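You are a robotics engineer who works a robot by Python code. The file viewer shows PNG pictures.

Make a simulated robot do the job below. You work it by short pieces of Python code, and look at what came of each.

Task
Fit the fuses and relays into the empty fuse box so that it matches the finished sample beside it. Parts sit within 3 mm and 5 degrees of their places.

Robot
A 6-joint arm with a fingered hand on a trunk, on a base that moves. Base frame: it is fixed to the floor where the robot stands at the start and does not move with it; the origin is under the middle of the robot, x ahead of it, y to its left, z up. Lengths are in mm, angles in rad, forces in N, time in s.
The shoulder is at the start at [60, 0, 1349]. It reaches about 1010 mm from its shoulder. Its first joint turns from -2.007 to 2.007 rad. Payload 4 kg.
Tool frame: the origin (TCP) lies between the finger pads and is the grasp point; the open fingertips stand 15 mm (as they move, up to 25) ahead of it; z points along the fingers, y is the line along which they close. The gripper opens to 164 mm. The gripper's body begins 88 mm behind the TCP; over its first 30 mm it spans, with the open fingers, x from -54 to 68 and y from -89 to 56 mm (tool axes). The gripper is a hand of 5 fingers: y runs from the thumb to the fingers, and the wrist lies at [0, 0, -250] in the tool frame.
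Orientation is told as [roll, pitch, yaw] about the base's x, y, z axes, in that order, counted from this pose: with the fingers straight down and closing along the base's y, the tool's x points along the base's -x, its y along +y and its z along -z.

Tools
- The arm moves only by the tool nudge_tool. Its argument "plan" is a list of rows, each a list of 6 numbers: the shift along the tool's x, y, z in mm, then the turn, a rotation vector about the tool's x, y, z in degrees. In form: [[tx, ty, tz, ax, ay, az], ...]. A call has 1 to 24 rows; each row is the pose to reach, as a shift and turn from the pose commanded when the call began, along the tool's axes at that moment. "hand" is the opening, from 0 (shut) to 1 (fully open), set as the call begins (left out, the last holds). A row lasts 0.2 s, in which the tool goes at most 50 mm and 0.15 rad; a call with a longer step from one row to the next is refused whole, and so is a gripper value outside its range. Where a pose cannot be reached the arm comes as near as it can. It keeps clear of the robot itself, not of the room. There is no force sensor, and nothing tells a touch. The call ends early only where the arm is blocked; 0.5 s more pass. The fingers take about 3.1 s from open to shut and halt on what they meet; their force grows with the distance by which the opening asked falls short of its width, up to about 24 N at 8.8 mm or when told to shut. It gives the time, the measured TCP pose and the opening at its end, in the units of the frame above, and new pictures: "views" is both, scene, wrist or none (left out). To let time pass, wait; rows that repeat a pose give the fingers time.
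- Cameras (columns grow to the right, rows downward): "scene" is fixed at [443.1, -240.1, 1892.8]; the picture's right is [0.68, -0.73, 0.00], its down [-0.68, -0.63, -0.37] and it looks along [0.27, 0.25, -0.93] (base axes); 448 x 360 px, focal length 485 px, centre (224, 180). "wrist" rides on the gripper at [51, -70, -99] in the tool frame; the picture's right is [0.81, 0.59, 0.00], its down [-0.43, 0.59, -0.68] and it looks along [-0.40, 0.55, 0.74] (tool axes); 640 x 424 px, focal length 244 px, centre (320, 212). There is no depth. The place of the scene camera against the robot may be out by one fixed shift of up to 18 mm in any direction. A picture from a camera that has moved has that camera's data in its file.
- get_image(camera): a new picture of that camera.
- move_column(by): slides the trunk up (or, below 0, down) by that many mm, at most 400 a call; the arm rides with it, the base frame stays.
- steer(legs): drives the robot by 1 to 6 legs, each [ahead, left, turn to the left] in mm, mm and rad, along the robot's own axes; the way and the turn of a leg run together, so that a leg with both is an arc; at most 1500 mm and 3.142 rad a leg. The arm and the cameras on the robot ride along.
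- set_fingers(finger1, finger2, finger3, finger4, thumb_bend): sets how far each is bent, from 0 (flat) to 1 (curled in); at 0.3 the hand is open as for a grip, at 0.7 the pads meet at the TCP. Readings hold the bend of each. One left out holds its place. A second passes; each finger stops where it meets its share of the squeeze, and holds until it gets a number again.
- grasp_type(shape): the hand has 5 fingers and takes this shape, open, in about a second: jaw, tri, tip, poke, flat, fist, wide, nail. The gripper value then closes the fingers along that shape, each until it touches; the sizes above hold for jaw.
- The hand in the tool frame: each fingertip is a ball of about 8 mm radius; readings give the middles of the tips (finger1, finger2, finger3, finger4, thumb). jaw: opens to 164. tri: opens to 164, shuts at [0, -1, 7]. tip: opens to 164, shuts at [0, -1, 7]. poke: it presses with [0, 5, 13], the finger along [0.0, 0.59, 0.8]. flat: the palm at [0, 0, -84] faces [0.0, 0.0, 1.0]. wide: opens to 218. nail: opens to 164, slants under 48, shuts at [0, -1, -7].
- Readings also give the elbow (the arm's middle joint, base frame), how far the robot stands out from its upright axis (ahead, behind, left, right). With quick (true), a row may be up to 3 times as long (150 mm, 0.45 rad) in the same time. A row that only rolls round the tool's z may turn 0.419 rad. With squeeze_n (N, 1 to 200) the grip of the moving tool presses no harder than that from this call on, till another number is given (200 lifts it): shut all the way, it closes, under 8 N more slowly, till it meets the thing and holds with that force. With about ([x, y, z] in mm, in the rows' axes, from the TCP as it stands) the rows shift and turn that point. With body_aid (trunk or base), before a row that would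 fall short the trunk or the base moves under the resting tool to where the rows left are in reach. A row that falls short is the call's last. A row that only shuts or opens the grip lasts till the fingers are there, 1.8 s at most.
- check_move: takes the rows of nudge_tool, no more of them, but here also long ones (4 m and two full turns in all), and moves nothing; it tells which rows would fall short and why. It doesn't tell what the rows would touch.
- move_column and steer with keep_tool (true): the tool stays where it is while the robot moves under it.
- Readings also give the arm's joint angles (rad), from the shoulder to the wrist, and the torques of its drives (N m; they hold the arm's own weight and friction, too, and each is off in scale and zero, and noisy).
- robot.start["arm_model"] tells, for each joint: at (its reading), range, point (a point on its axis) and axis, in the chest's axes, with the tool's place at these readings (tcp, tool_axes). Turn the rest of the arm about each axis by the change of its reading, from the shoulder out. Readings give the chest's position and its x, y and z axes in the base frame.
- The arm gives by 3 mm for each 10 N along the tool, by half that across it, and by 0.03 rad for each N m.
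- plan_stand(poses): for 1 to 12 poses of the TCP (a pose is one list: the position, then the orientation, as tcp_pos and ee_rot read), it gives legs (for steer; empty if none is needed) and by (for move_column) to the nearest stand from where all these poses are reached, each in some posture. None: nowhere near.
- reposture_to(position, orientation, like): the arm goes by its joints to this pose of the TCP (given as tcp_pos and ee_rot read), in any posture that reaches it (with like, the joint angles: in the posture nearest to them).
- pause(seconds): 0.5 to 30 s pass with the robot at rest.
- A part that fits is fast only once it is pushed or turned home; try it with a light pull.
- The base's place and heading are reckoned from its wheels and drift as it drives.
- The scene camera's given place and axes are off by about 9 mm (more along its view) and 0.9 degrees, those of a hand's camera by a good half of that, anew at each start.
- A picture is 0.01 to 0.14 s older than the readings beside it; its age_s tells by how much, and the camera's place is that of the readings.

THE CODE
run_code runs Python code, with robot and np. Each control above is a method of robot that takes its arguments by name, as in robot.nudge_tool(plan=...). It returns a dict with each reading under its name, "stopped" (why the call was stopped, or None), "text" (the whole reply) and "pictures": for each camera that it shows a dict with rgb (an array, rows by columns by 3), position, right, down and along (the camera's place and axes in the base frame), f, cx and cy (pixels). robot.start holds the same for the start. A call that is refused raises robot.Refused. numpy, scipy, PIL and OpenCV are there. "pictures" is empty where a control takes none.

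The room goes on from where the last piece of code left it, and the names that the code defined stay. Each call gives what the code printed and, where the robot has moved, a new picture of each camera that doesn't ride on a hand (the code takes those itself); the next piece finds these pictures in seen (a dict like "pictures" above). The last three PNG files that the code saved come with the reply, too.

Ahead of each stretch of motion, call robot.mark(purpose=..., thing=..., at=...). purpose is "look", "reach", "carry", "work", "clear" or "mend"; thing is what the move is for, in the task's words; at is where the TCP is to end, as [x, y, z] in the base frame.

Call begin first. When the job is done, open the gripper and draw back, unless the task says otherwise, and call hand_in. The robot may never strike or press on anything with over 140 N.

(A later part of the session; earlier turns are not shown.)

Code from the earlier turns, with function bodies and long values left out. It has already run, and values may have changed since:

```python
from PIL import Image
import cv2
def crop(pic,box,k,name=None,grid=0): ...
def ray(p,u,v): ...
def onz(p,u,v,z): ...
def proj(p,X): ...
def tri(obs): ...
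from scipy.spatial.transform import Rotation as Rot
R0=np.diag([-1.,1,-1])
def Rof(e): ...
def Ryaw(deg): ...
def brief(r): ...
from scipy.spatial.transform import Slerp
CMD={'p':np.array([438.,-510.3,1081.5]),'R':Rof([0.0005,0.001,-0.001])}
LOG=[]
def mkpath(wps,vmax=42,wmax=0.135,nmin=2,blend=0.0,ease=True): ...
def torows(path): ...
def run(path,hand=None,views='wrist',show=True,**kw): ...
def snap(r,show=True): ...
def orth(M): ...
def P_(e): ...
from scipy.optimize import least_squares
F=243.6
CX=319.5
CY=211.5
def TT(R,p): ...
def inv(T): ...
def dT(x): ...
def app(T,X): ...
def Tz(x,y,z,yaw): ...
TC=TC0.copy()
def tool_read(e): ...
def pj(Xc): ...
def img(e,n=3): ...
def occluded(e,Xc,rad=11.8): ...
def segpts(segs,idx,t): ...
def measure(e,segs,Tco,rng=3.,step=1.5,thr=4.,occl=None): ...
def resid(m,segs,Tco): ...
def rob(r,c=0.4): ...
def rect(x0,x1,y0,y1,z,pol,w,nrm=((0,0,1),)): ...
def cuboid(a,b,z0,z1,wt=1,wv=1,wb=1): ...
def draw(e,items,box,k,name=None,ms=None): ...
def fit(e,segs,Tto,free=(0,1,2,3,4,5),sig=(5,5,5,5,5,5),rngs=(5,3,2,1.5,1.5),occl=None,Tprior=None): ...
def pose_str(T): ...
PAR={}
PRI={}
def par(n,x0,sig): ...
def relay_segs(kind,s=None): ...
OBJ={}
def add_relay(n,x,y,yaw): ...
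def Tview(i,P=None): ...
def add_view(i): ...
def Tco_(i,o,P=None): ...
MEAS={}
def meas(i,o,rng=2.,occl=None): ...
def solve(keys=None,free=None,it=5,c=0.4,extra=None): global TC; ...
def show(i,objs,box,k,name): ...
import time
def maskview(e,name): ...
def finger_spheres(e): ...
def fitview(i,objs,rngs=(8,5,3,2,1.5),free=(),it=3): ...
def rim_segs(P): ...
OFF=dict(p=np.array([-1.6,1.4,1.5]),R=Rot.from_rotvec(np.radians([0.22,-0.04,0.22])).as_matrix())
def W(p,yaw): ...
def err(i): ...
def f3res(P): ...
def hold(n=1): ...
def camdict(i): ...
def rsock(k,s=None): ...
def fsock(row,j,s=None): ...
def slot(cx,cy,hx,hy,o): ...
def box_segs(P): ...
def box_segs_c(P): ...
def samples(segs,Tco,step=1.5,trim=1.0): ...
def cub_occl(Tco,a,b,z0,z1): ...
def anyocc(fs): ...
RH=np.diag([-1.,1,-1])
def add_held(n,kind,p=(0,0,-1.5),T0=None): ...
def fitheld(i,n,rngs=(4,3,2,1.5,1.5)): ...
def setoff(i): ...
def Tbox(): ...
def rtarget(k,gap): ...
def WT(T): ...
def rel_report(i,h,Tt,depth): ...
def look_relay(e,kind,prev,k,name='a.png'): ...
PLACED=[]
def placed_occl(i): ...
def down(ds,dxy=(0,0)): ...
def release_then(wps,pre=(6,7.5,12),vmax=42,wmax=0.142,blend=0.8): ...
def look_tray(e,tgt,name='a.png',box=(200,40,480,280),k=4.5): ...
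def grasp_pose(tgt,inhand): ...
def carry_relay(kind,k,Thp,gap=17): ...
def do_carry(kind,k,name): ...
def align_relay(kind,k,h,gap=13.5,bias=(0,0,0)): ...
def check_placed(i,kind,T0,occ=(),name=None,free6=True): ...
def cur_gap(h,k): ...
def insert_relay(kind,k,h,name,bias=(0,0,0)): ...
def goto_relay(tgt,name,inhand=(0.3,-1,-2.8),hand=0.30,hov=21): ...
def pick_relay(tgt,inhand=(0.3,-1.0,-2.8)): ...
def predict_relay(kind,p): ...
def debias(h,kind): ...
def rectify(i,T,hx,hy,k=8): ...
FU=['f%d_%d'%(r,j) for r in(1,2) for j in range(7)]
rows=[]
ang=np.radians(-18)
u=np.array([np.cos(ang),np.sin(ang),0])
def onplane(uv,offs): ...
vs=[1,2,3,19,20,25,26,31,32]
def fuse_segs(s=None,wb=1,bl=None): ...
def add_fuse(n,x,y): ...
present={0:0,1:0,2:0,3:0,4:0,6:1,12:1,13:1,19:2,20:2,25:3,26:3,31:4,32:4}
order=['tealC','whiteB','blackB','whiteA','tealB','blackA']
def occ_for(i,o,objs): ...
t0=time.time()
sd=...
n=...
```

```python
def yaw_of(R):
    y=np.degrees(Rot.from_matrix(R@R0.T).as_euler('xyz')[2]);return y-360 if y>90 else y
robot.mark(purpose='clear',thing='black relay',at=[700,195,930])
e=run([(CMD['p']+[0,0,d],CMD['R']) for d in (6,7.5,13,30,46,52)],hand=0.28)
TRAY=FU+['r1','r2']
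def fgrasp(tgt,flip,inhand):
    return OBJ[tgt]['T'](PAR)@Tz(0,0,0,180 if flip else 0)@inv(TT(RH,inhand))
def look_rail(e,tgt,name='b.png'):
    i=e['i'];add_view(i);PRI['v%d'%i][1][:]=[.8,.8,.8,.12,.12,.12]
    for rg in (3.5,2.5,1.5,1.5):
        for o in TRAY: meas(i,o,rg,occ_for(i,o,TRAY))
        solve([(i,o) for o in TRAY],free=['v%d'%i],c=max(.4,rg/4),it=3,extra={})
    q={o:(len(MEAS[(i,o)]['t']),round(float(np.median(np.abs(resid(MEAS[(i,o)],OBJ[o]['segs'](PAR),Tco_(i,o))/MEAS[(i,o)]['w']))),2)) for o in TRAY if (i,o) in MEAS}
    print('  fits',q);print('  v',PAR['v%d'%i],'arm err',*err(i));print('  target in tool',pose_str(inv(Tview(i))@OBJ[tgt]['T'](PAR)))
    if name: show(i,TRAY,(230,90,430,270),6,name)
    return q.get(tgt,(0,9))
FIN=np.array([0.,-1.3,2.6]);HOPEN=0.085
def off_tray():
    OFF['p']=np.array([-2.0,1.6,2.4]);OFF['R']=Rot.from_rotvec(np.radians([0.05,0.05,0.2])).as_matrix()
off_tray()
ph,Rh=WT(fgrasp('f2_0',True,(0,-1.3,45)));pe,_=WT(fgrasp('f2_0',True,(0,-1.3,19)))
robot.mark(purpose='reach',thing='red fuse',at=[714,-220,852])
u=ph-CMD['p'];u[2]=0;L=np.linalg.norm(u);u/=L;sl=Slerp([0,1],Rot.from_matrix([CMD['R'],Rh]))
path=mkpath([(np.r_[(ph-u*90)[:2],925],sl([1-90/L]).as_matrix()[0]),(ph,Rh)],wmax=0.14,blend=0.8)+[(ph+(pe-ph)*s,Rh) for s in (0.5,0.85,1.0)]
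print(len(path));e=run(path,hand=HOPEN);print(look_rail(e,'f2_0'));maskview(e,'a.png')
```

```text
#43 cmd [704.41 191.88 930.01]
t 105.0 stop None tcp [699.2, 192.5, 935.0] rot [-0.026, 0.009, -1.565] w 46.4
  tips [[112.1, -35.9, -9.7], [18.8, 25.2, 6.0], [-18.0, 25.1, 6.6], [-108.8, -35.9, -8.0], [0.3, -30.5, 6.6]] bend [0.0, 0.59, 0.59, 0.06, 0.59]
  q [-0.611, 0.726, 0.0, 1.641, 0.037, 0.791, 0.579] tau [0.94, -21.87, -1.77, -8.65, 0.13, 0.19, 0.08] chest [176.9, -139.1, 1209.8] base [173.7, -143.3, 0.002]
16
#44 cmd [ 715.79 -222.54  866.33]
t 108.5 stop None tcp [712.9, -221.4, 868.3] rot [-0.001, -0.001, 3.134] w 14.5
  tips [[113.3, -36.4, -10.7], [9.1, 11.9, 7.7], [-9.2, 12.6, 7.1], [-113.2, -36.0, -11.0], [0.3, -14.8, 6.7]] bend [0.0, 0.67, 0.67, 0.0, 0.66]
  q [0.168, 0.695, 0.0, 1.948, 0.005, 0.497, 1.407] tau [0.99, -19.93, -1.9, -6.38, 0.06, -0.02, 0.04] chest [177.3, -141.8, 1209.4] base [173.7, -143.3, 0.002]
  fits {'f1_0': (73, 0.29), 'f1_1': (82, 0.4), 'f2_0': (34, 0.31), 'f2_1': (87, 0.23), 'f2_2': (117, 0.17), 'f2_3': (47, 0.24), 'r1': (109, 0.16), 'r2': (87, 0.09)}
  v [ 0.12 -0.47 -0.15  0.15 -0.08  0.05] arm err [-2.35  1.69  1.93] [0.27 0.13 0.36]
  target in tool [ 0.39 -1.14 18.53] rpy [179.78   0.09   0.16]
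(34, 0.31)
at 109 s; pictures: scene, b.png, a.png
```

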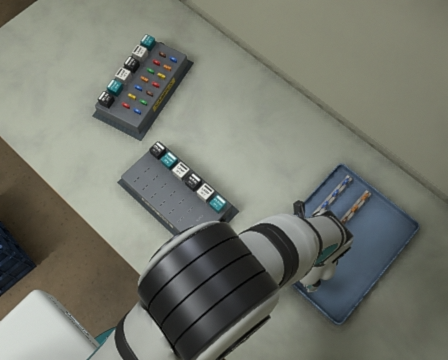

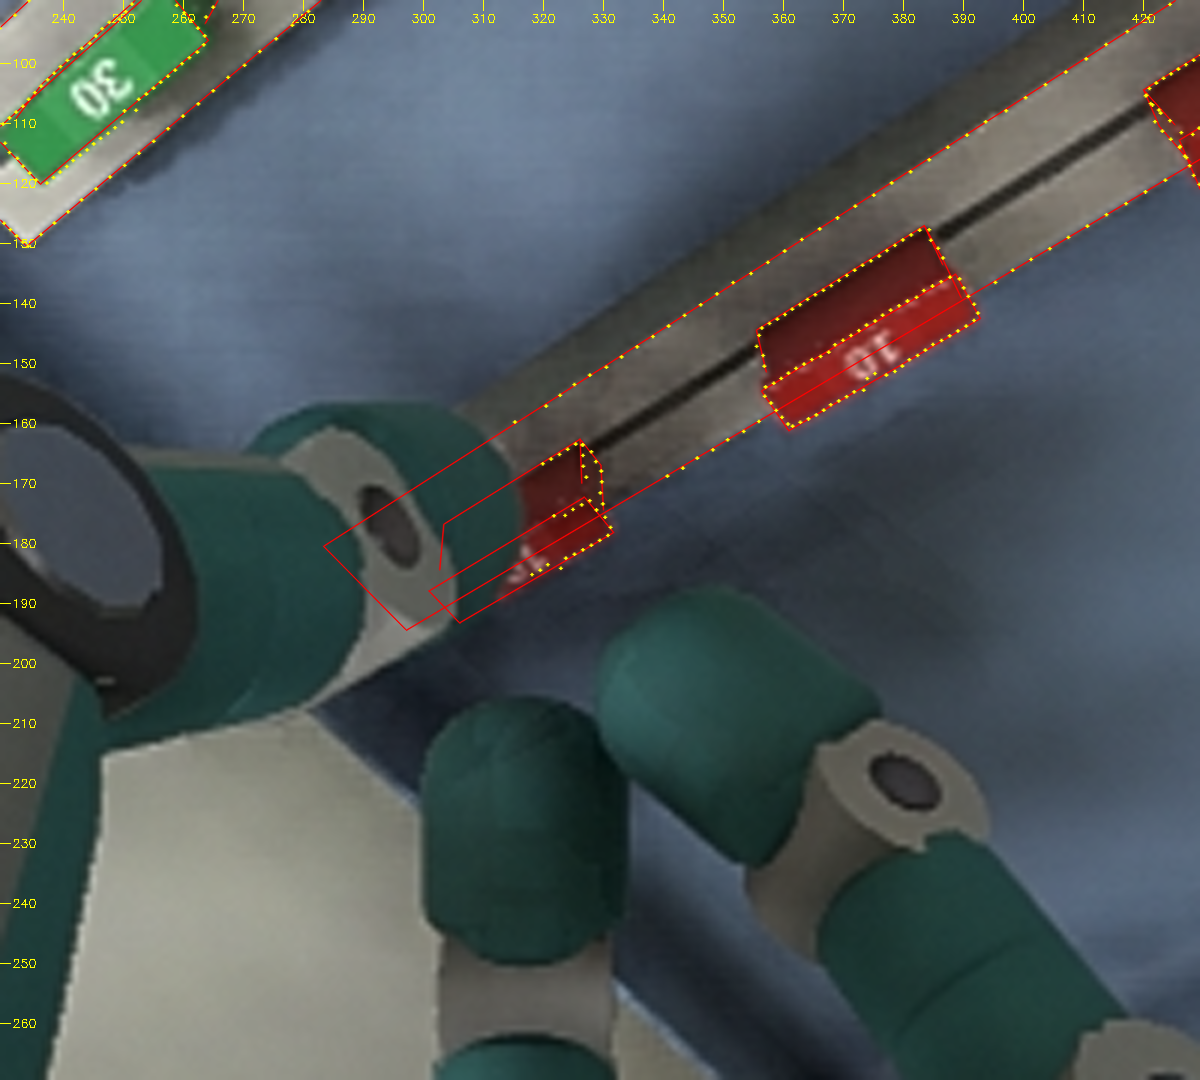

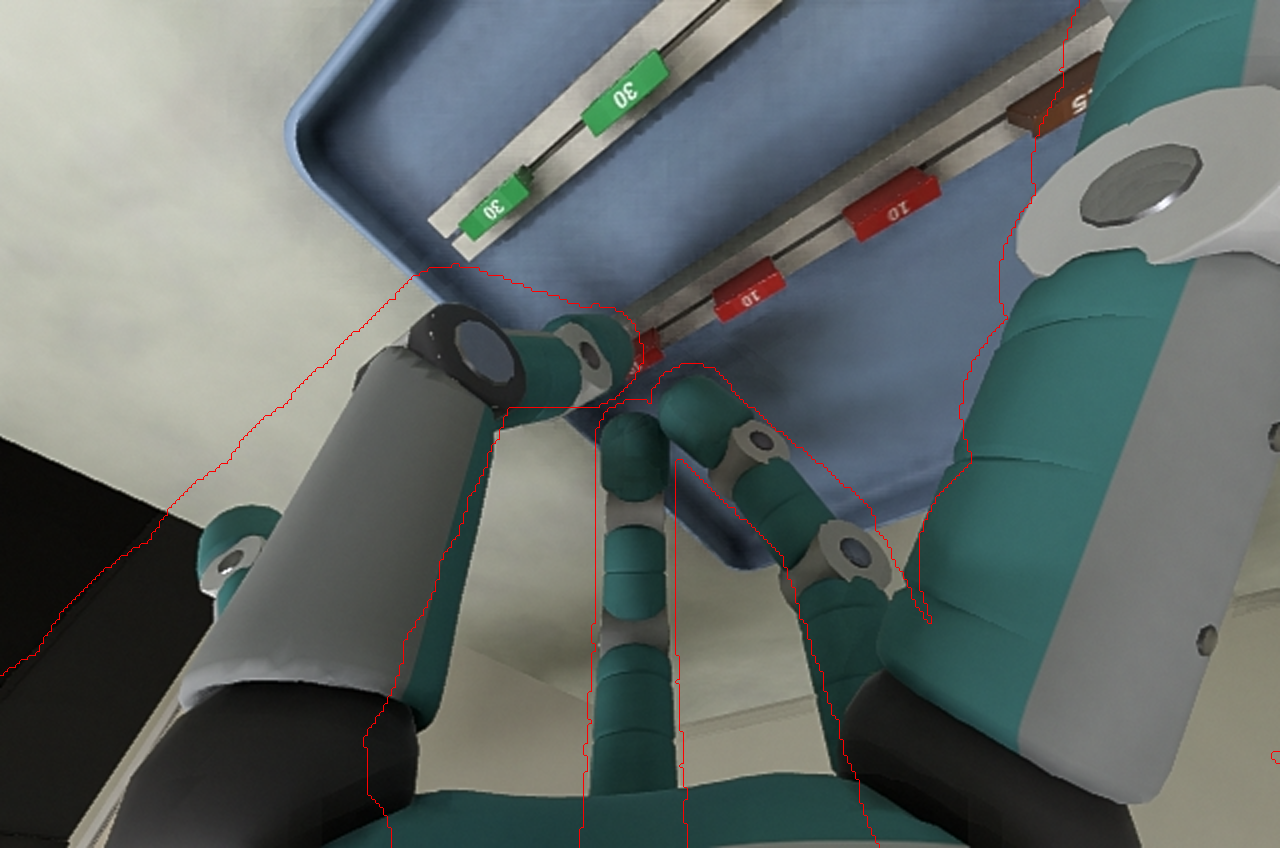

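```python
for n,(u_,v_),x in [('DIP',(294.5,177),9.5),('PIP',(240,178),11)]:
    d=TC[:3,:3]@np.array([(u_-CX)/F,(v_-CY)/F,1]);o=TC[:3,3];print(n,o+d*(x-o[0])/d[0])
FIN=np.array([0.,-1.3,3.7])
def descend_fuse(tgt,flip):
    setoff(LOG[-1]['i']);p,R=WT(fgrasp(tgt,flip,FIN));H=CMD['p'][2]-p[2]
    e=run([(p+[0,0,H*s],R) for s in (0.75,0.4,0.12,0)],show=False);return e
e=descend_fuse('f2_0',True);brief(e['r']);print(look_rail(e,'f2_0'))
crop(e['pic'],(280,150,370,240),11,'a.png',10);
```

```text
DIP [  9.5  -27.88 -15.03]
PIP [ 11.   -49.68 -42.9 ]
t 109.5 stop None tcp [713.2, -222.1, 854.5] rot [0.001, 0.001, 3.125] w 14.5
  tips [[113.3, -36.4, -10.7], [9.1, 11.9, 7.7], [-9.2, 12.6, 7.1], [-113.2, -36.0, -11.0], [0.3, -14.8, 6.7]] bend [0.0, 0.67, 0.67, 0.0, 0.66]
  q [0.168, 0.728, 0.0, 1.937, 0.003, 0.476, 1.417] tau [0.87, -20.79, -1.91, -5.98, 0.17, 0.03, 0.09] chest [177.4, -141.9, 1209.4] base [173.8, -143.3, 0.002]
  fits {'f1_0': (82, 0.31), 'f1_1': (91, 0.46), 'f2_0': (59, 0.35), 'f2_1': (96, 0.25), 'f2_2': (131, 0.17), 'r1': (57, 0.23), 'r2': (84, 0.11)}
  v [ 0.24  0.47  0.46  0.15 -0.01  0.01] arm err [-2.59  1.1   2.76] [0.43 0.18 0.03]
  target in tool [ 0.22 -1.89  4.54] rpy [179.84   0.05  -0.33]
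(59, 0.35)
at 110 s; pictures: scene, b.png, a.png
```

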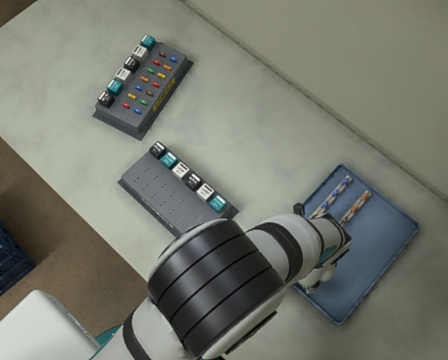

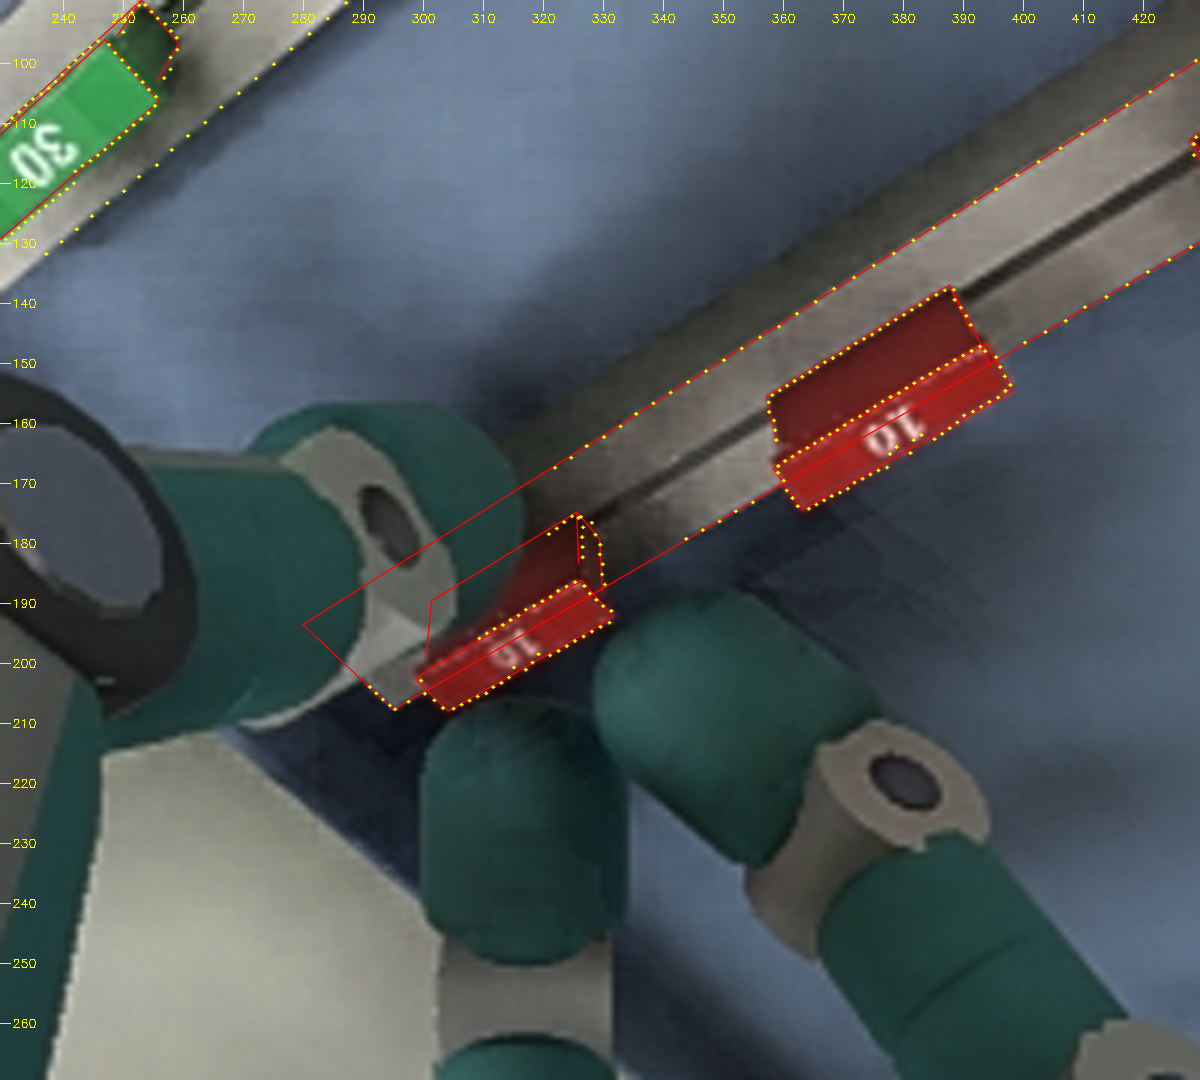

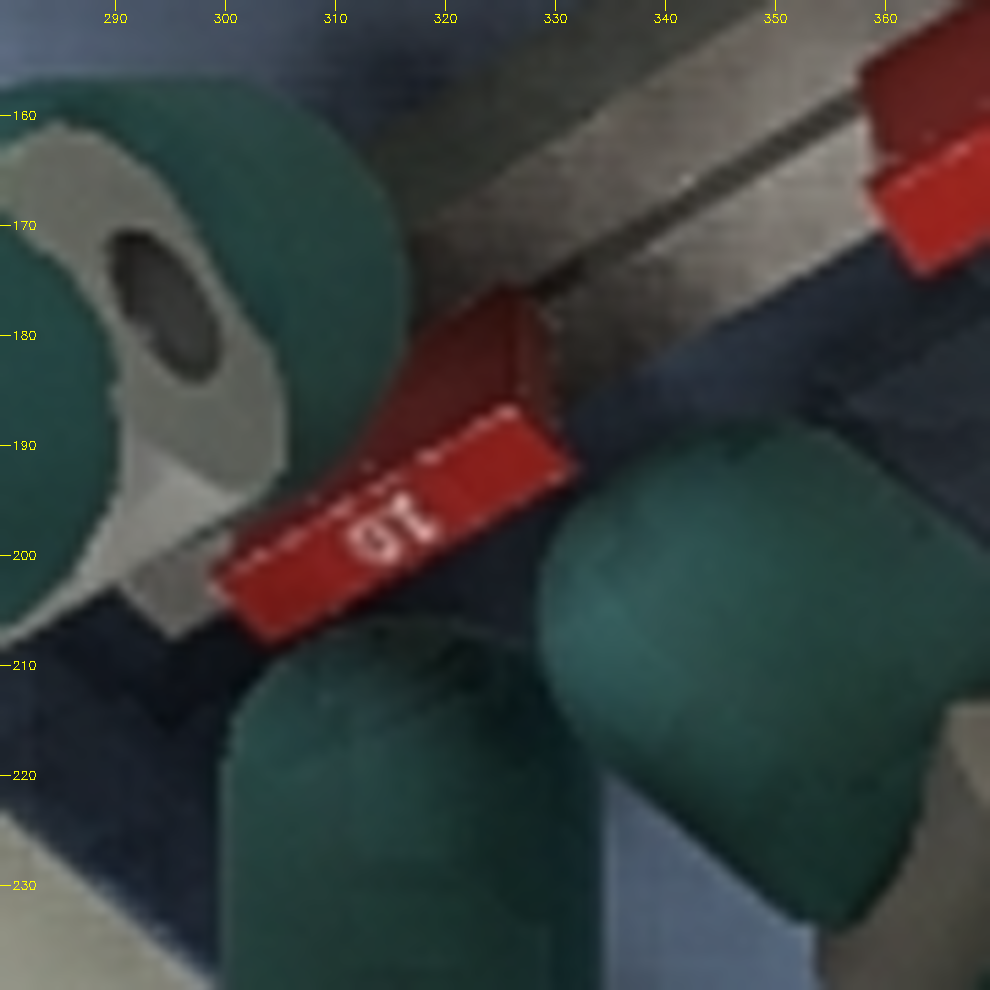

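```python
r=robot.set_fingers(finger2=0.8,finger3=0.8,thumb_bend=0.8);e=snap(r)
crop(e['pic'],(280,150,370,240),11,'a.png',10);print(r['text'])
```

```text
#46 cmd [ 716.14 -222.63  851.51]
t 110.5 stop None tcp [713.3, -220.6, 857.7] rot [0.001, 0.002, 3.125] w 103.4
  tips [[113.3, -36.4, -10.7], [6.1, 7.1, 3.8], [-6.5, 6.8, 4.3], [-113.2, -36.0, -11.0], [-0.4, -1.7, 3.0]] bend [0.0, 0.71, 0.71, 0.0, 0.73]
  q [0.166, 0.723, 0.0, 1.939, 0.003, 0.476, 1.417] tau [1.34, -15.98, -2.13, -4.16, -0.07, 0.04, 0.05] chest [176.4, -141.6, 1209.1] base [173.7, -143.2, 0.002]
time: 110.5
tcp_pos: [713.3, -220.6, 857.7]
ee_rot: [0.001, 0.002, 3.125]
gripper_width: 103.4
shape: fingers
bend: [0.0, 0.71, 0.71, 0.0, 0.73]
fingertips: [[113.3, -36.4, -10.7], [6.1, 7.1, 3.8], [-6.5, 6.8, 4.3], [-113.2, -36.0, -11.0], [-0.4, -1.7, 3.0]]
joint angles: [0.166, 0.723, 0.0, 1.939, 0.003, 0.476, 1.417]
joint torques: [1.34, -15.98, -2.13, -4.16, -0.07, 0.04, 0.05]
elbow: [495.0, -182.9, 1449.0]
trunk travel left (down, up): [-737.0, 253.0]
robot x, y, heading: [173.7, -143.2, 0.002]
stands out: [665.0, 330.0, 308.0, 308.0]
chest position: [176.4, -141.6, 1209.1]
chest axes: [[1.0, 0.0001, -0.001], [-0.0001, 1.0, -0.0008], [0.001, 0.0008, 1.0]]
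at 111 s; pictures: scene, a.png
```

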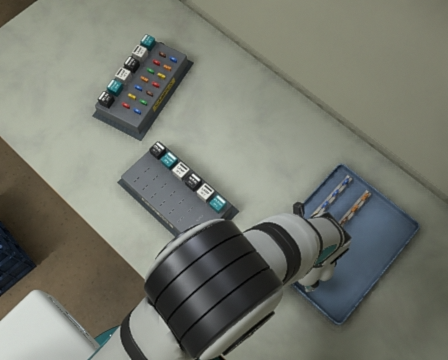

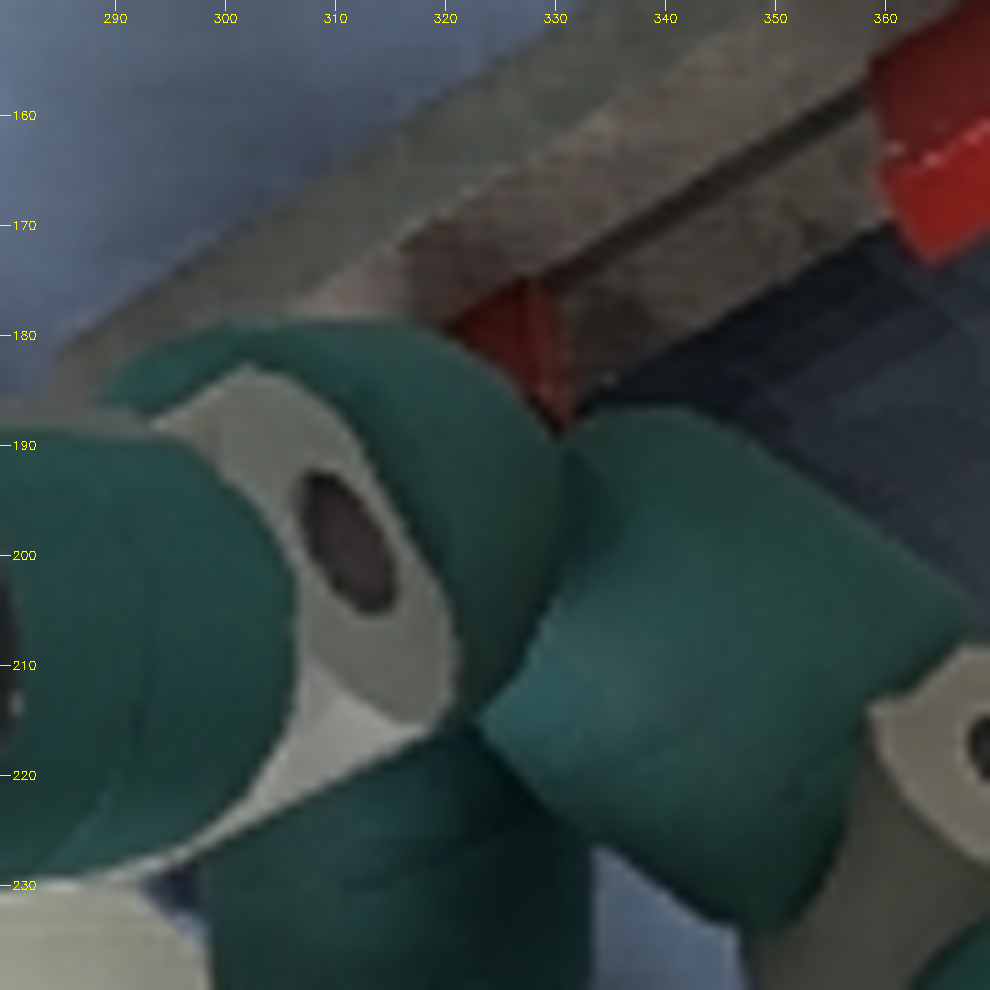

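```python
robot.mark(purpose='mend',thing='red fuse',at=[714,-221,868])
e=run([(CMD['p']+[0,0,d],CMD['R']) for d in (1,2,8,15)],hand=HOPEN);print(e['r']['shape'])
print(look_rail(e,'f2_0'))
```

```text
#47 cmd [ 716.14 -222.63  866.51]
t 111.8 stop None tcp [713.7, -220.5, 869.3] rot [0.001, 0.001, 3.125] w 13.7
  tips [[113.3, -36.4, -10.7], [9.4, 11.8, 6.3], [-9.5, 11.9, 7.2], [-113.2, -36.0, -11.0], [-0.2, -15.2, 7.7]] bend [0.0, 0.67, 0.67, 0.0, 0.67]
  q [0.168, 0.691, 0.0, 1.95, 0.003, 0.499, 1.417] tau [0.78, -19.14, -1.45, -6.65, 0.07, 0.1, 0.01] chest [177.2, -140.6, 1209.5] base [173.8, -143.3, 0.002]
tri
  fits {'f1_0': (72, 0.27), 'f1_1': (80, 0.33), 'f2_0': (37, 0.38), 'f2_1': (86, 0.21), 'f2_2': (117, 0.2), 'f2_3': (57, 0.18), 'r1': (108, 0.16), 'r2': (88, 0.09)}
  v [-0.13 -0.99  0.8   0.13 -0.05  0.07] arm err [-3.05  1.97  2.94] [0.39 0.21 0.02]
  target in tool [ 0.72 -0.99 19.71] rpy [179.89   0.08  -0.34]
(37, 0.38)
at 112 s; pictures: scene, b.png
```

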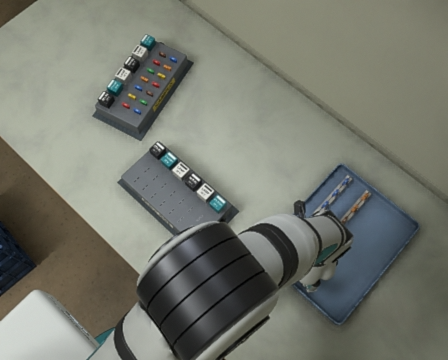

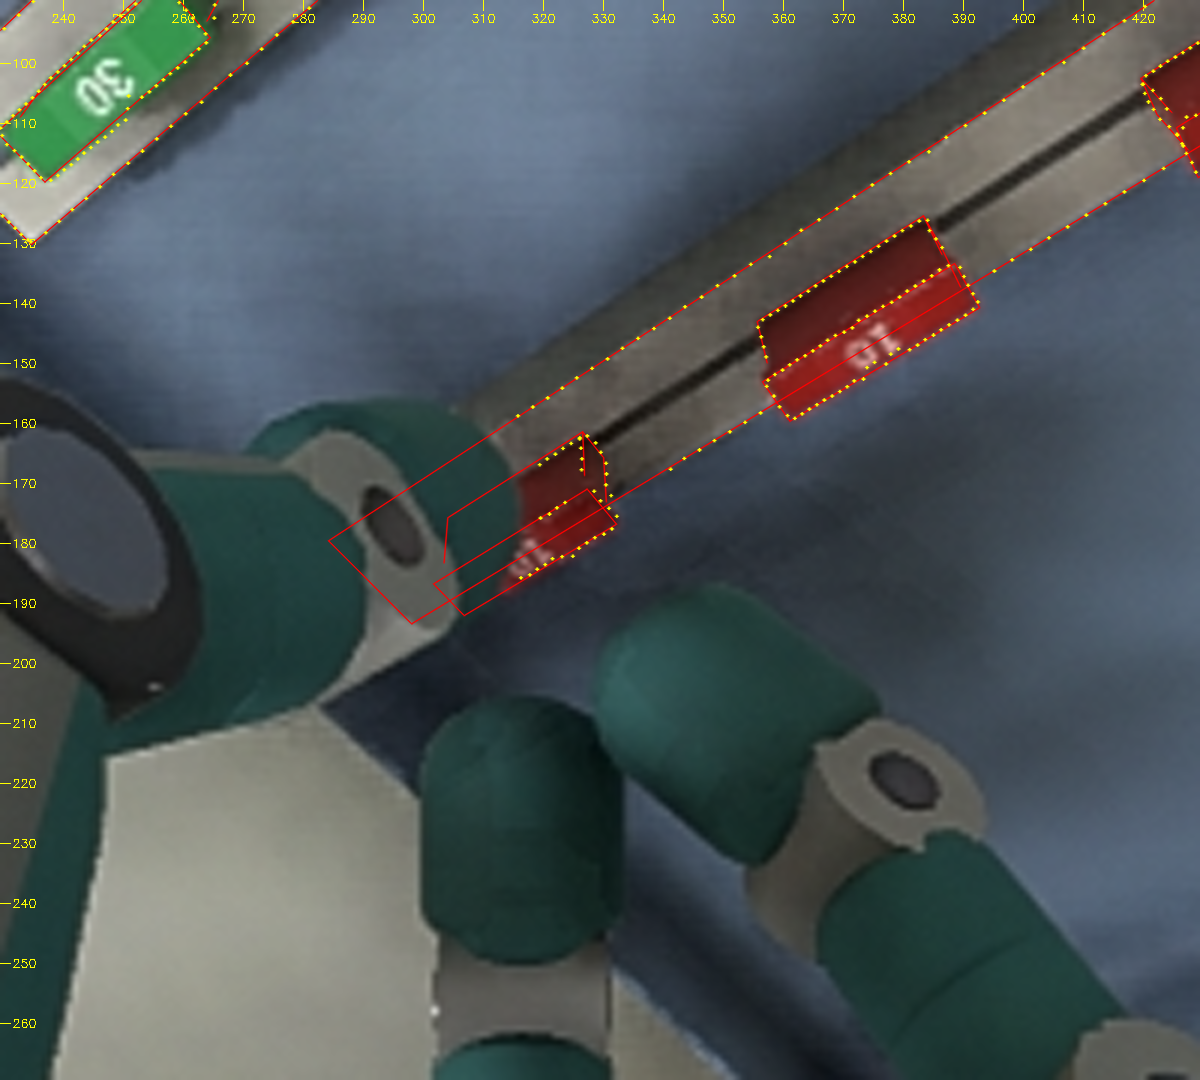

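```python
FIN=np.array([0.,-1.3,2.0])
robot.mark(purpose='reach',thing='red fuse',at=[714,-220,852])
e=descend_fuse('f2_0',True);brief(e['r']);print(look_rail(e,'f2_0',None))
e=run(hold(1),hand=0.0)
i=e['i'];add_view(i);TRAY.remove('f2_0');look_rail(e,'f2_1',None);print(pose_str(inv(Tview(i))@OBJ['f2_0']['T'](PAR)))
crop(e['pic'],(280,150,370,240),11,'a.png',10);show(i,['f2_0'],(280,150,370,240),11,'b.png');
```

```text
t 112.9 stop None tcp [713.1, -222.7, 851.7] rot [0.005, 0.006, 3.134] w 13.8
  tips [[113.3, -36.4, -10.7], [9.4, 11.8, 6.3], [-9.5, 11.9, 7.2], [-113.2, -36.0, -11.0], [-0.2, -15.2, 7.7]] bend [0.0, 0.67, 0.67, 0.0, 0.67]
  q [0.168, 0.733, 0.0, 1.939, -0.01, 0.463, 1.421] tau [-0.25, -20.06, -2.05, -6.12, 0.09, -0.08, 0.07] chest [177.3, -140.7, 1209.5] base [173.7, -143.3, 0.002]
  fits {'f1_0': (81, 0.36), 'f1_1': (95, 0.48), 'f2_0': (68, 0.3), 'f2_1': (97, 0.24), 'f2_2': (136, 0.17), 'r1': (56, 0.24), 'r2': (84, 0.11)}
  v [ 0.26  0.14 -0.91  0.17 -0.01  0.05] arm err [-3.23  0.23  2.35] [ 0.23 -0.09  0.1 ]
  target in tool [ 0.17 -3.05  1.4 ] rpy [-179.85   -0.3     0.08]
(68, 0.3)
#49 cmd [ 716.84 -222.91  848.79]
t 114.4 stop None tcp [713.2, -222.4, 851.8] rot [0.005, 0.006, 3.134] w 2.1
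  tips [[102.0, -33.0, -1.4], [6.1, 7.7, 6.6], [-6.0, 7.3, 7.5], [-101.5, -33.2, -1.3], [-0.5, -6.8, 5.6]] bend [0.16, 0.69, 0.69, 0.16, 0.69]
  q [0.168, 0.733, 0.0, 1.939, -0.009, 0.463, 1.419] tau [0.77, -20.23, -2.33, -6.61, 0.16, 0.13, 0.03] chest [177.3, -140.6, 1209.5] base [173.8, -143.3, 0.002]
  fits {'f1_0': (83, 0.31), 'f1_1': (94, 0.42), 'f2_1': (96, 0.25), 'f2_2': (107, 0.19), 'r1': (70, 0.14), 'r2': (60, 0.2)}
  v [ 0.38 -0.05 -1.03  0.11 -0.07  0.07] arm err [-3.07  0.72  2.54] [ 0.18 -0.04  0.1 ]
  target in tool [37.87 -2.43  1.74] rpy [-179.79   -0.25    0.14]
[ 0.   -2.56  1.59] rpy [-179.79   -0.25    0.08]
at 114 s; pictures: scene, a.png, b.png
```

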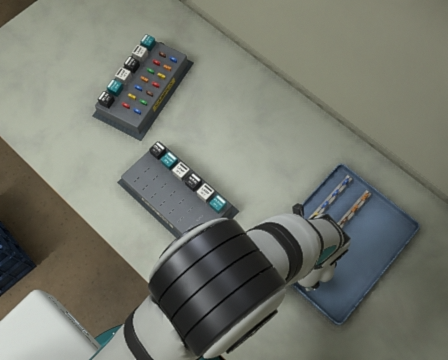

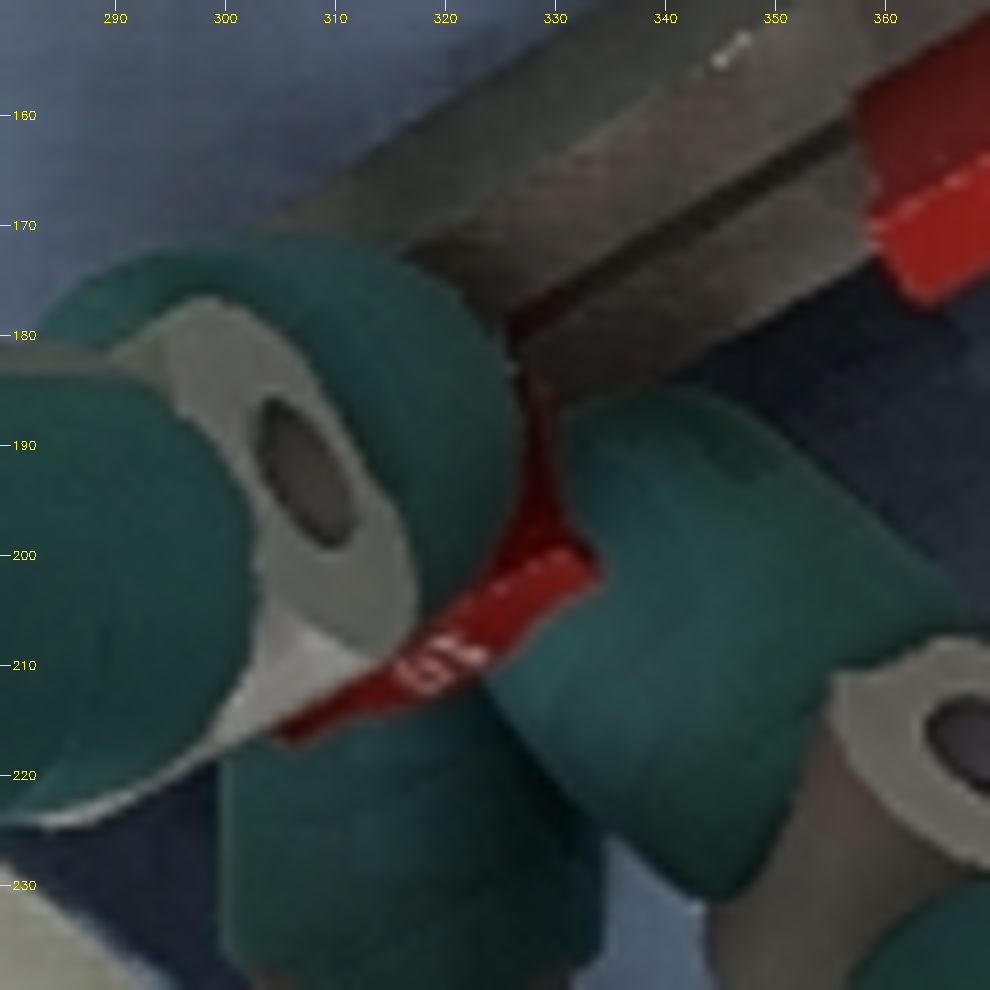

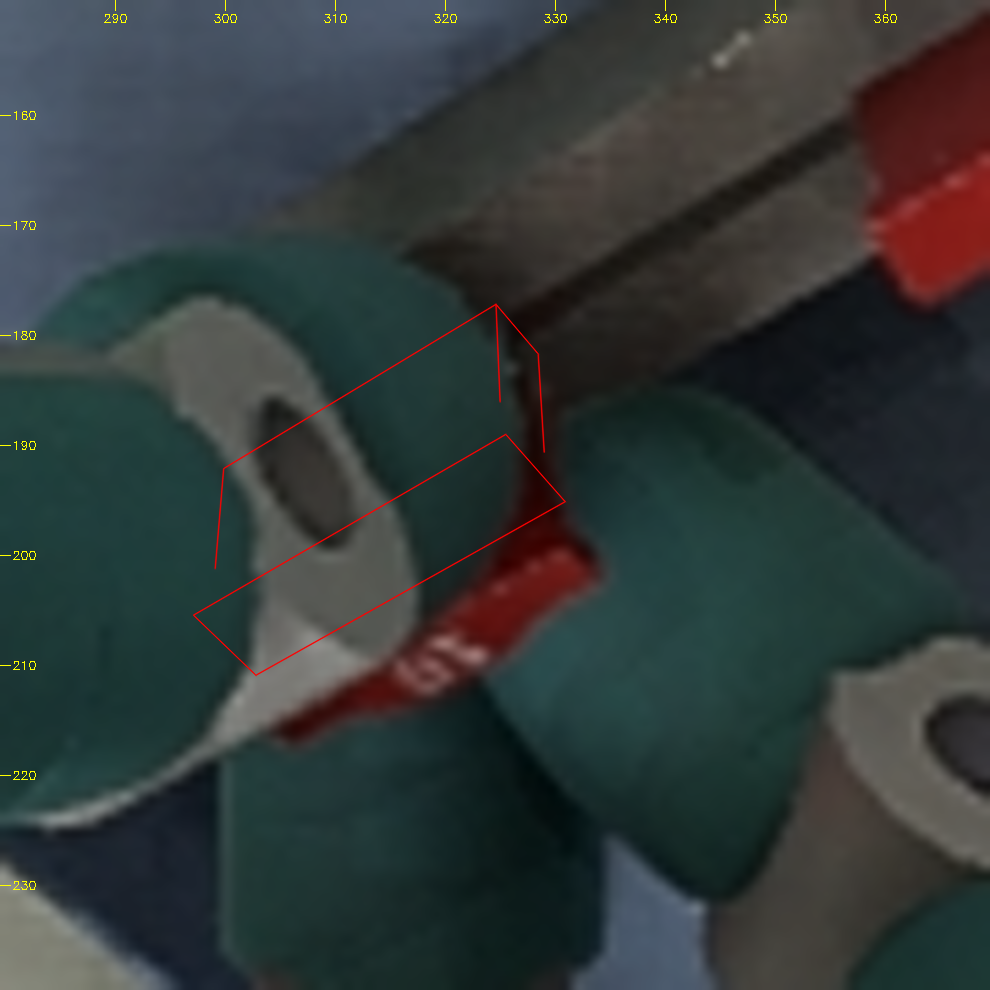

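```python
robot.mark(purpose='carry',thing='red fuse',at=[648,184,883])
e=run([(CMD['p']+[0,0,d],CMD['R']) for d in (5,14,28,40)])
crop(e['pic'],(290,150,360,230),13,'a.png',5)
def at_x(uv,x):
    d=TC[:3,:3]@np.array([(uv[0]-CX)/F,(uv[1]-CY)/F,1]);o=TC[:3,3];return o+d*(x-o[0])/d[0]
print(at_x((330.5,199.3),9.37))
```

```text
#50 cmd [ 716.84 -222.91  888.79]
t 115.9 stop None tcp [713.7, -224.0, 890.8] rot [0.005, 0.005, 3.134] w 2.0
  tips [[89.1, -29.3, 4.9], [4.9, 7.2, 7.1], [-6.1, 7.6, 7.5], [-89.0, -28.5, 5.3], [0.5, -7.1, 5.5]] bend [0.27, 0.7, 0.7, 0.27, 0.69]
  q [0.169, 0.637, 0.0, 1.965, -0.009, 0.531, 1.417] tau [0.28, -19.72, -1.29, -6.49, 0.09, 0.12, 0.2] chest [177.3, -140.7, 1209.5] base [173.8, -143.3, 0.002]
[ 9.37 -0.66 -2.43]
at 116 s; pictures: scene, a.png
```

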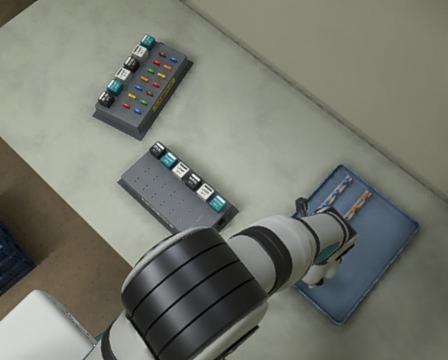

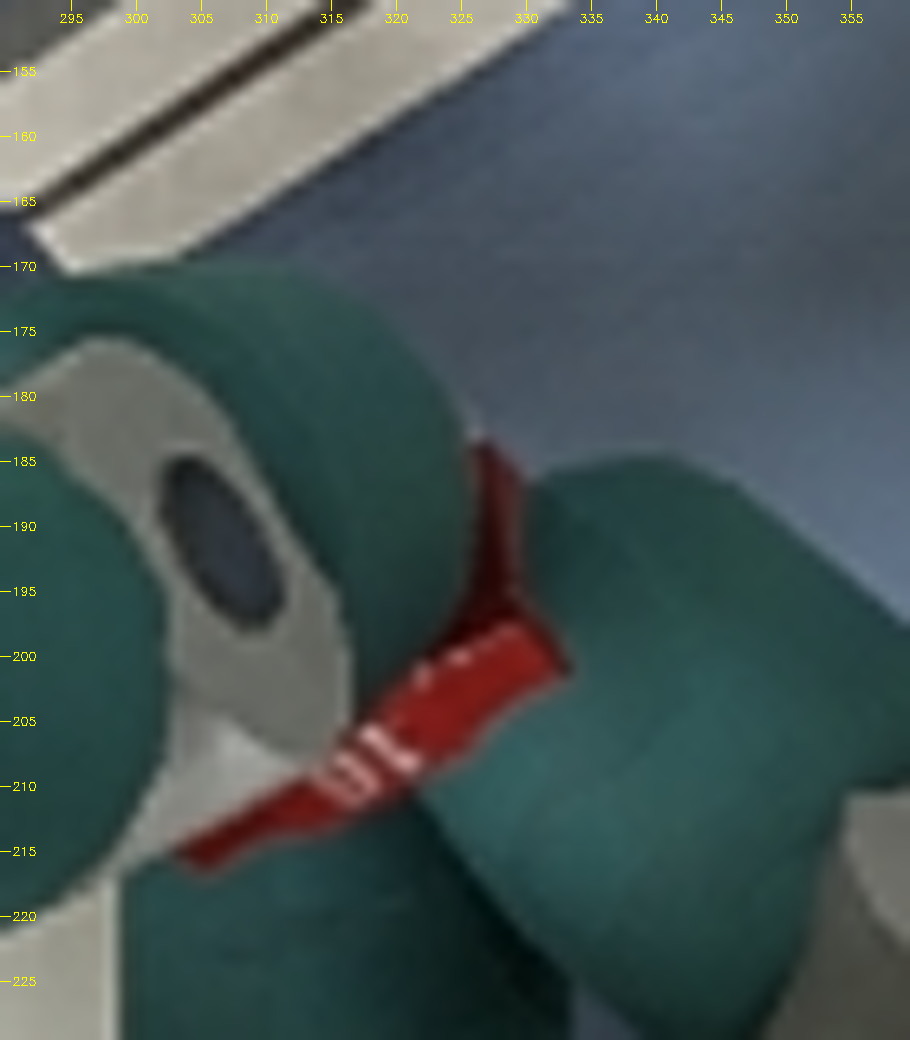

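```python
def fit_pts(obs,lines,ymid,sx=0.7,verbose=True):
    def Tof(x): return TT(RH,[0,0,0])@dT(x)
    def f(x):
        T=inv(TC)@Tof(x);r=[]
        for X,uv,s in obs: r+=list((pj(app(T,X))-uv)/s)
        for A_,B_,uv,s in lines:
            a,b=pj(app(T,A_)),pj(app(T,B_));d=(b-a)/np.linalg.norm(b-a);q=np.array(uv)-a;r.append((d[0]*q[1]-d[1]*q[0])/s)
        Th=Tof(x);n=Th[:3,1];r.append((np.array([0,ymid,6.5])-Th[:3,3])@n/0.4)
        r+=[x[0]/sx,x[4]/3,x[5]/3,x[3]/20]
        return np.array(r)
    s=least_squares(f,[0,1,1,0,0,0]);T=Tof(s.x)
    if verbose: print(pose_str(T),'res',f(s.x),'sd',np.sqrt(np.diag(np.linalg.inv(s.jac.T@s.jac))))
    return T
a,b,t,a2,b2,hh=PAR['fs']
obs=[((-a,-b,0),(328.9,197.3),.5),((-a2,-b2,-hh),(326.5,183.2),.5),((0,0,0),(318,208.6),.6)]
lines=[((-a,-b,0),(-a,b,0),(332.5,201.2),.5),((a,-b,0),(a,b,0),(304,216.2),.6),((-a2,-b2,-hh),(-a2,b2,-hh),(329,186),.5),((-a,-b,0),(a,-b,0),(322,201.3),.4)]
T=fit_pts(obs,lines,0.15);T2=fit_pts(obs,lines,0.15,sx=5)
draw(LOG[50],[(fuse_segs(bl=PAR['bl']),inv(TC)@T,(255,255,0))],(290,150,360,230),13,'a.png')
# where did the text lie on the free-standing fuse?
print(pj(app(Tco_(45,'f2_0'),[0,0,0])))
im=np.mean([robot.get_image(camera='wrist')['pictures']['wrist']['rgb'].astype(float) for _ in range(5)],0)
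crop(np.clip(255*(im/255)**0.7,0,255).astype(np.uint8),(312,170,342,205),28,'b.png',2);
```

```text
[-0.15  1.05 -1.47] rpy [173.64   0.03 178.12] res [ 0.02  0.14 -0.02  0.32 -0.99 -0.39  0.74 -0.18  0.27  0.41 -0.02  0.22 -0.04  0.63 -0.32] sd [0.31 0.39 0.63 1.85 1.14 1.88]
[-0.19  1.08 -1.4 ] rpy [173.54   0.01 178.21] res [ 0.02  0.17 -0.05  0.31 -1.02 -0.42  0.71 -0.16  0.25  0.41 -0.08  0.04 -0.04  0.6  -0.32] sd [0.35 0.41 0.69 1.9  1.15 1.92]
[314.8  197.44]
at 116 s; pictures: a.png, b.png
```

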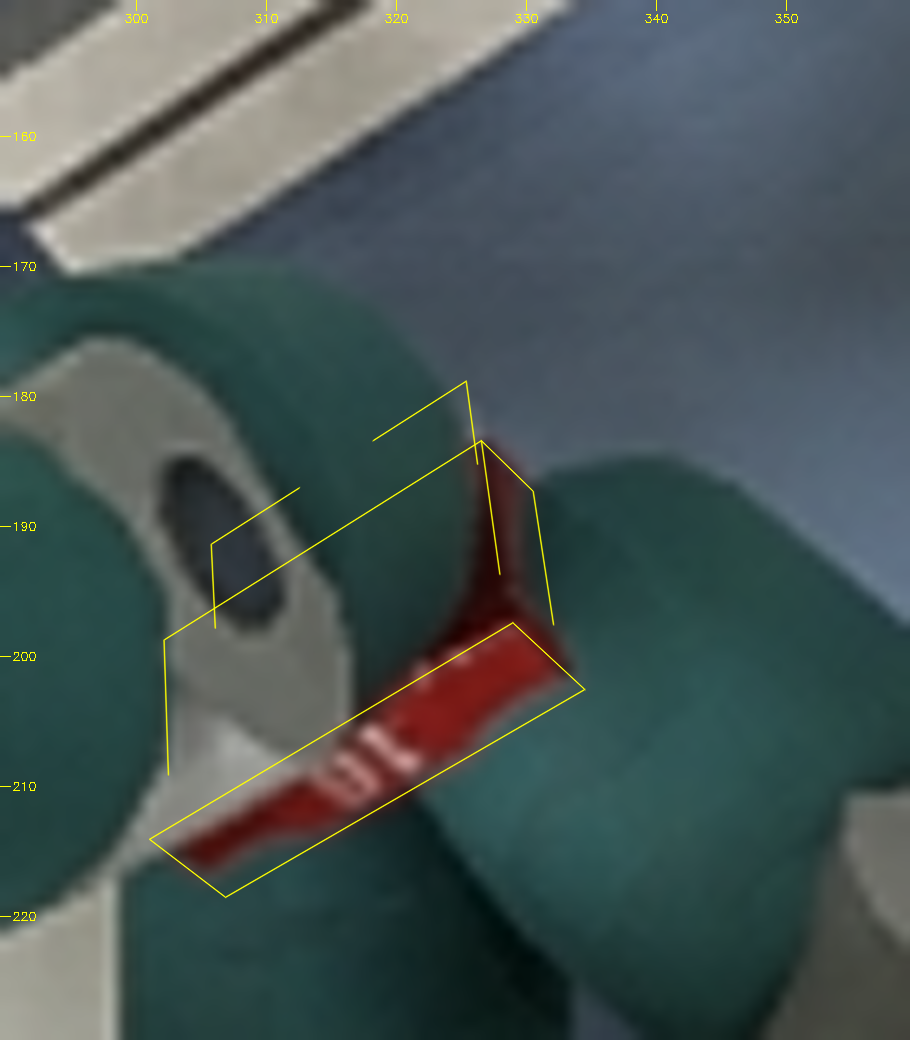

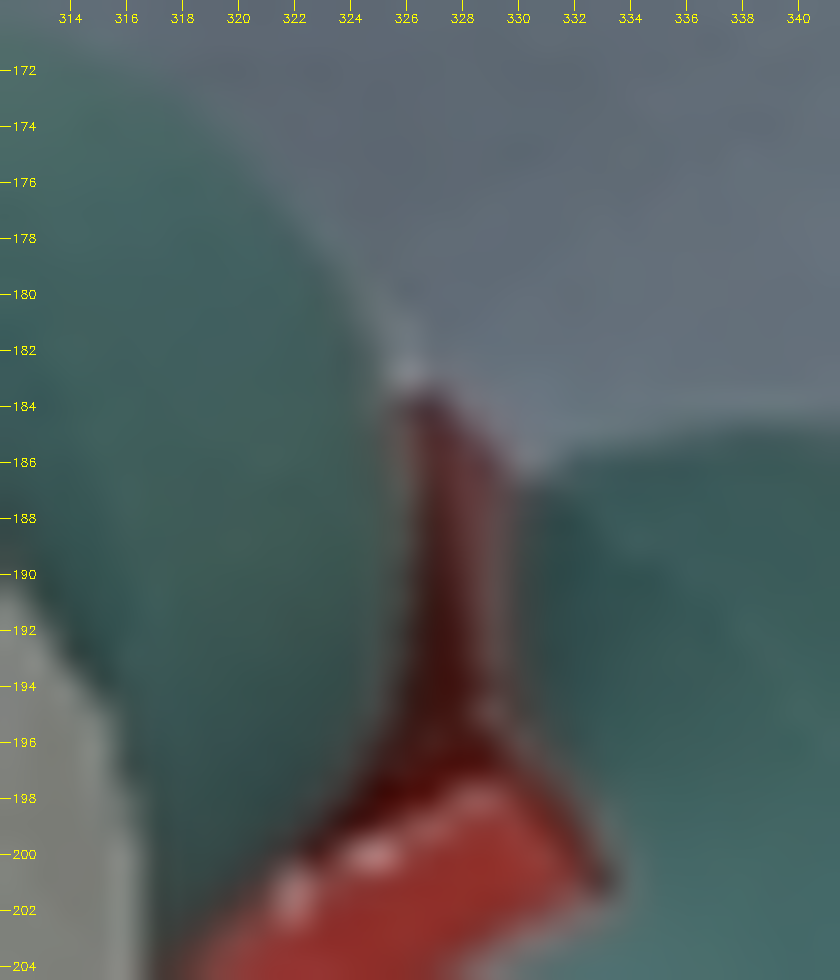

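```python
HF=12.2
def ftarget(row,j,gap,flip=False):
    x,y,_=fsock(row,j);return Tbox()@Tz(x,y,HF+gap,180 if flip else 0)
def smooth(s): s=np.clip(s,0,1);return s*s*(3-2*s)
def trap(s,a=0.22):
    s=np.clip(s,0,1);v=1/(1-a)
    return np.where(s<a,v*s*s/(2*a),np.where(s>1-a,1-v*(1-s)**2/(2*a),v*(s-a/2)))
def split_yaw(R):
    y=yaw_of(R);return y,Rot.from_matrix(Ryaw(y).T@R).as_rotvec()
def carry_fuse_path(Tend,lift=(),zc=921):
    p0,R0_=CMD['p'].copy(),CMD['R'].copy();pe,Re=WT(Tend)
    y0,t0=split_yaw(R0_);y1,t1=split_yaw(Re)
    path=[(p0+[0,0,d],R0_) for d in lift];z0=p0[2]+(lift[-1] if lift else 0)
    n=24-len(lift);nr=min(n,22) if not lift else n
    for k in range(1,n+1):
        sr=min(1,k/nr);st=float(trap(k/(n-3)))
        z=z0+(zc-z0)*smooth(k/4.) if k<=n-4 else zc+(pe[2]-zc)*[0.12,0.5,0.85,1][k-(n-3)]
        R=Ryaw(y0+(y1-y0)*sr)@Rot.from_rotvec(t0+(t1-t0)*sr).as_matrix()
        path.append((np.r_[p0[:2]+(pe-p0)[:2]*st,z],R))
    return path
def off_box():
    OFF['p']=np.array([-2.5,0.8,3.6]);OFF['R']=Rot.from_rotvec(np.radians([0.05,0.0,0.25])).as_matrix()
off_box();THF=T.copy()
path=carry_fuse_path(ftarget(0,0,19)@inv(THF))
rows=np.array(torows(path));print(np.c_[np.array([p for p,R in path]),rows[:,3:],[yaw_of(R) for p,R in path]])
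print(robot.check_move(plan=rows.tolist())['text'])
```

```text
[[ 716.4  -220.23  893.83   -0.24    0.07   -8.08 -172.53]
 [ 715.11 -212.2   904.9    -0.47    0.19  -16.17 -164.45]
 [ 712.95 -198.81  915.97   -0.71    0.34  -24.25 -156.37]
 [ 709.93 -180.06  921.     -0.93    0.53  -32.33 -148.28]
 [ 706.1  -156.34  921.     -1.14    0.75  -40.41 -140.2 ]
 [ 702.11 -131.59  921.     -1.34    1.01  -48.49 -132.11]
 [ 698.12 -106.84  921.     -1.52    1.32  -56.57 -124.03]
 [ 694.13  -82.09  921.     -1.68    1.66  -64.65 -115.95]
 [ 690.14  -57.34  921.     -1.82    2.04  -72.73 -107.86]
 [ 686.15  -32.59  921.     -1.93    2.45  -80.81  -99.78]
 [ 682.16   -7.85  921.     -2.01    2.9   -88.88  -91.7 ]
 [ 678.17   16.9   921.     -2.05    3.4   -96.95  -83.61]
 [ 674.18   41.65  921.     -2.06    3.92 -105.02  -75.53]
 [ 670.19   66.4   921.     -2.03    4.49 -113.09  -67.44]
 [ 666.2    91.15  921.     -1.94    5.1  -121.16  -59.36]
 [ 662.21  115.9   921.     -1.81    5.74 -129.22  -51.28]
 [ 658.39  139.62  921.     -1.61    6.42 -137.28  -43.19]
 [ 655.36  158.37  921.     -1.35    7.14 -145.34  -35.11]
 [ 653.2   171.76  921.     -1.02    7.89 -153.39  -27.03]
 [ 651.91  179.8   921.     -0.6     8.69 -161.44  -18.94]
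 [ 651.48  182.47  917.79   -0.1     9.52 -169.48  -10.86]
 [ 651.48  182.47  907.63    0.51   10.38 -177.52   -2.77]
 [ 651.48  182.47  898.27    0.51   10.38 -177.52   -2.77]
 [ 651.48  182.47  894.26    0.51   10.38 -177.52   -2.77]]
every row is in reach
fingertips at the last pose, as now bent (base frame): [[558.0, 159.0, 889.0], [643.0, 191.0, 891.0], [654.0, 190.0, 891.0], [736.0, 151.0, 889.0], [648.0, 177.0, 892.0]]
at 116 s; pictures: scene
```

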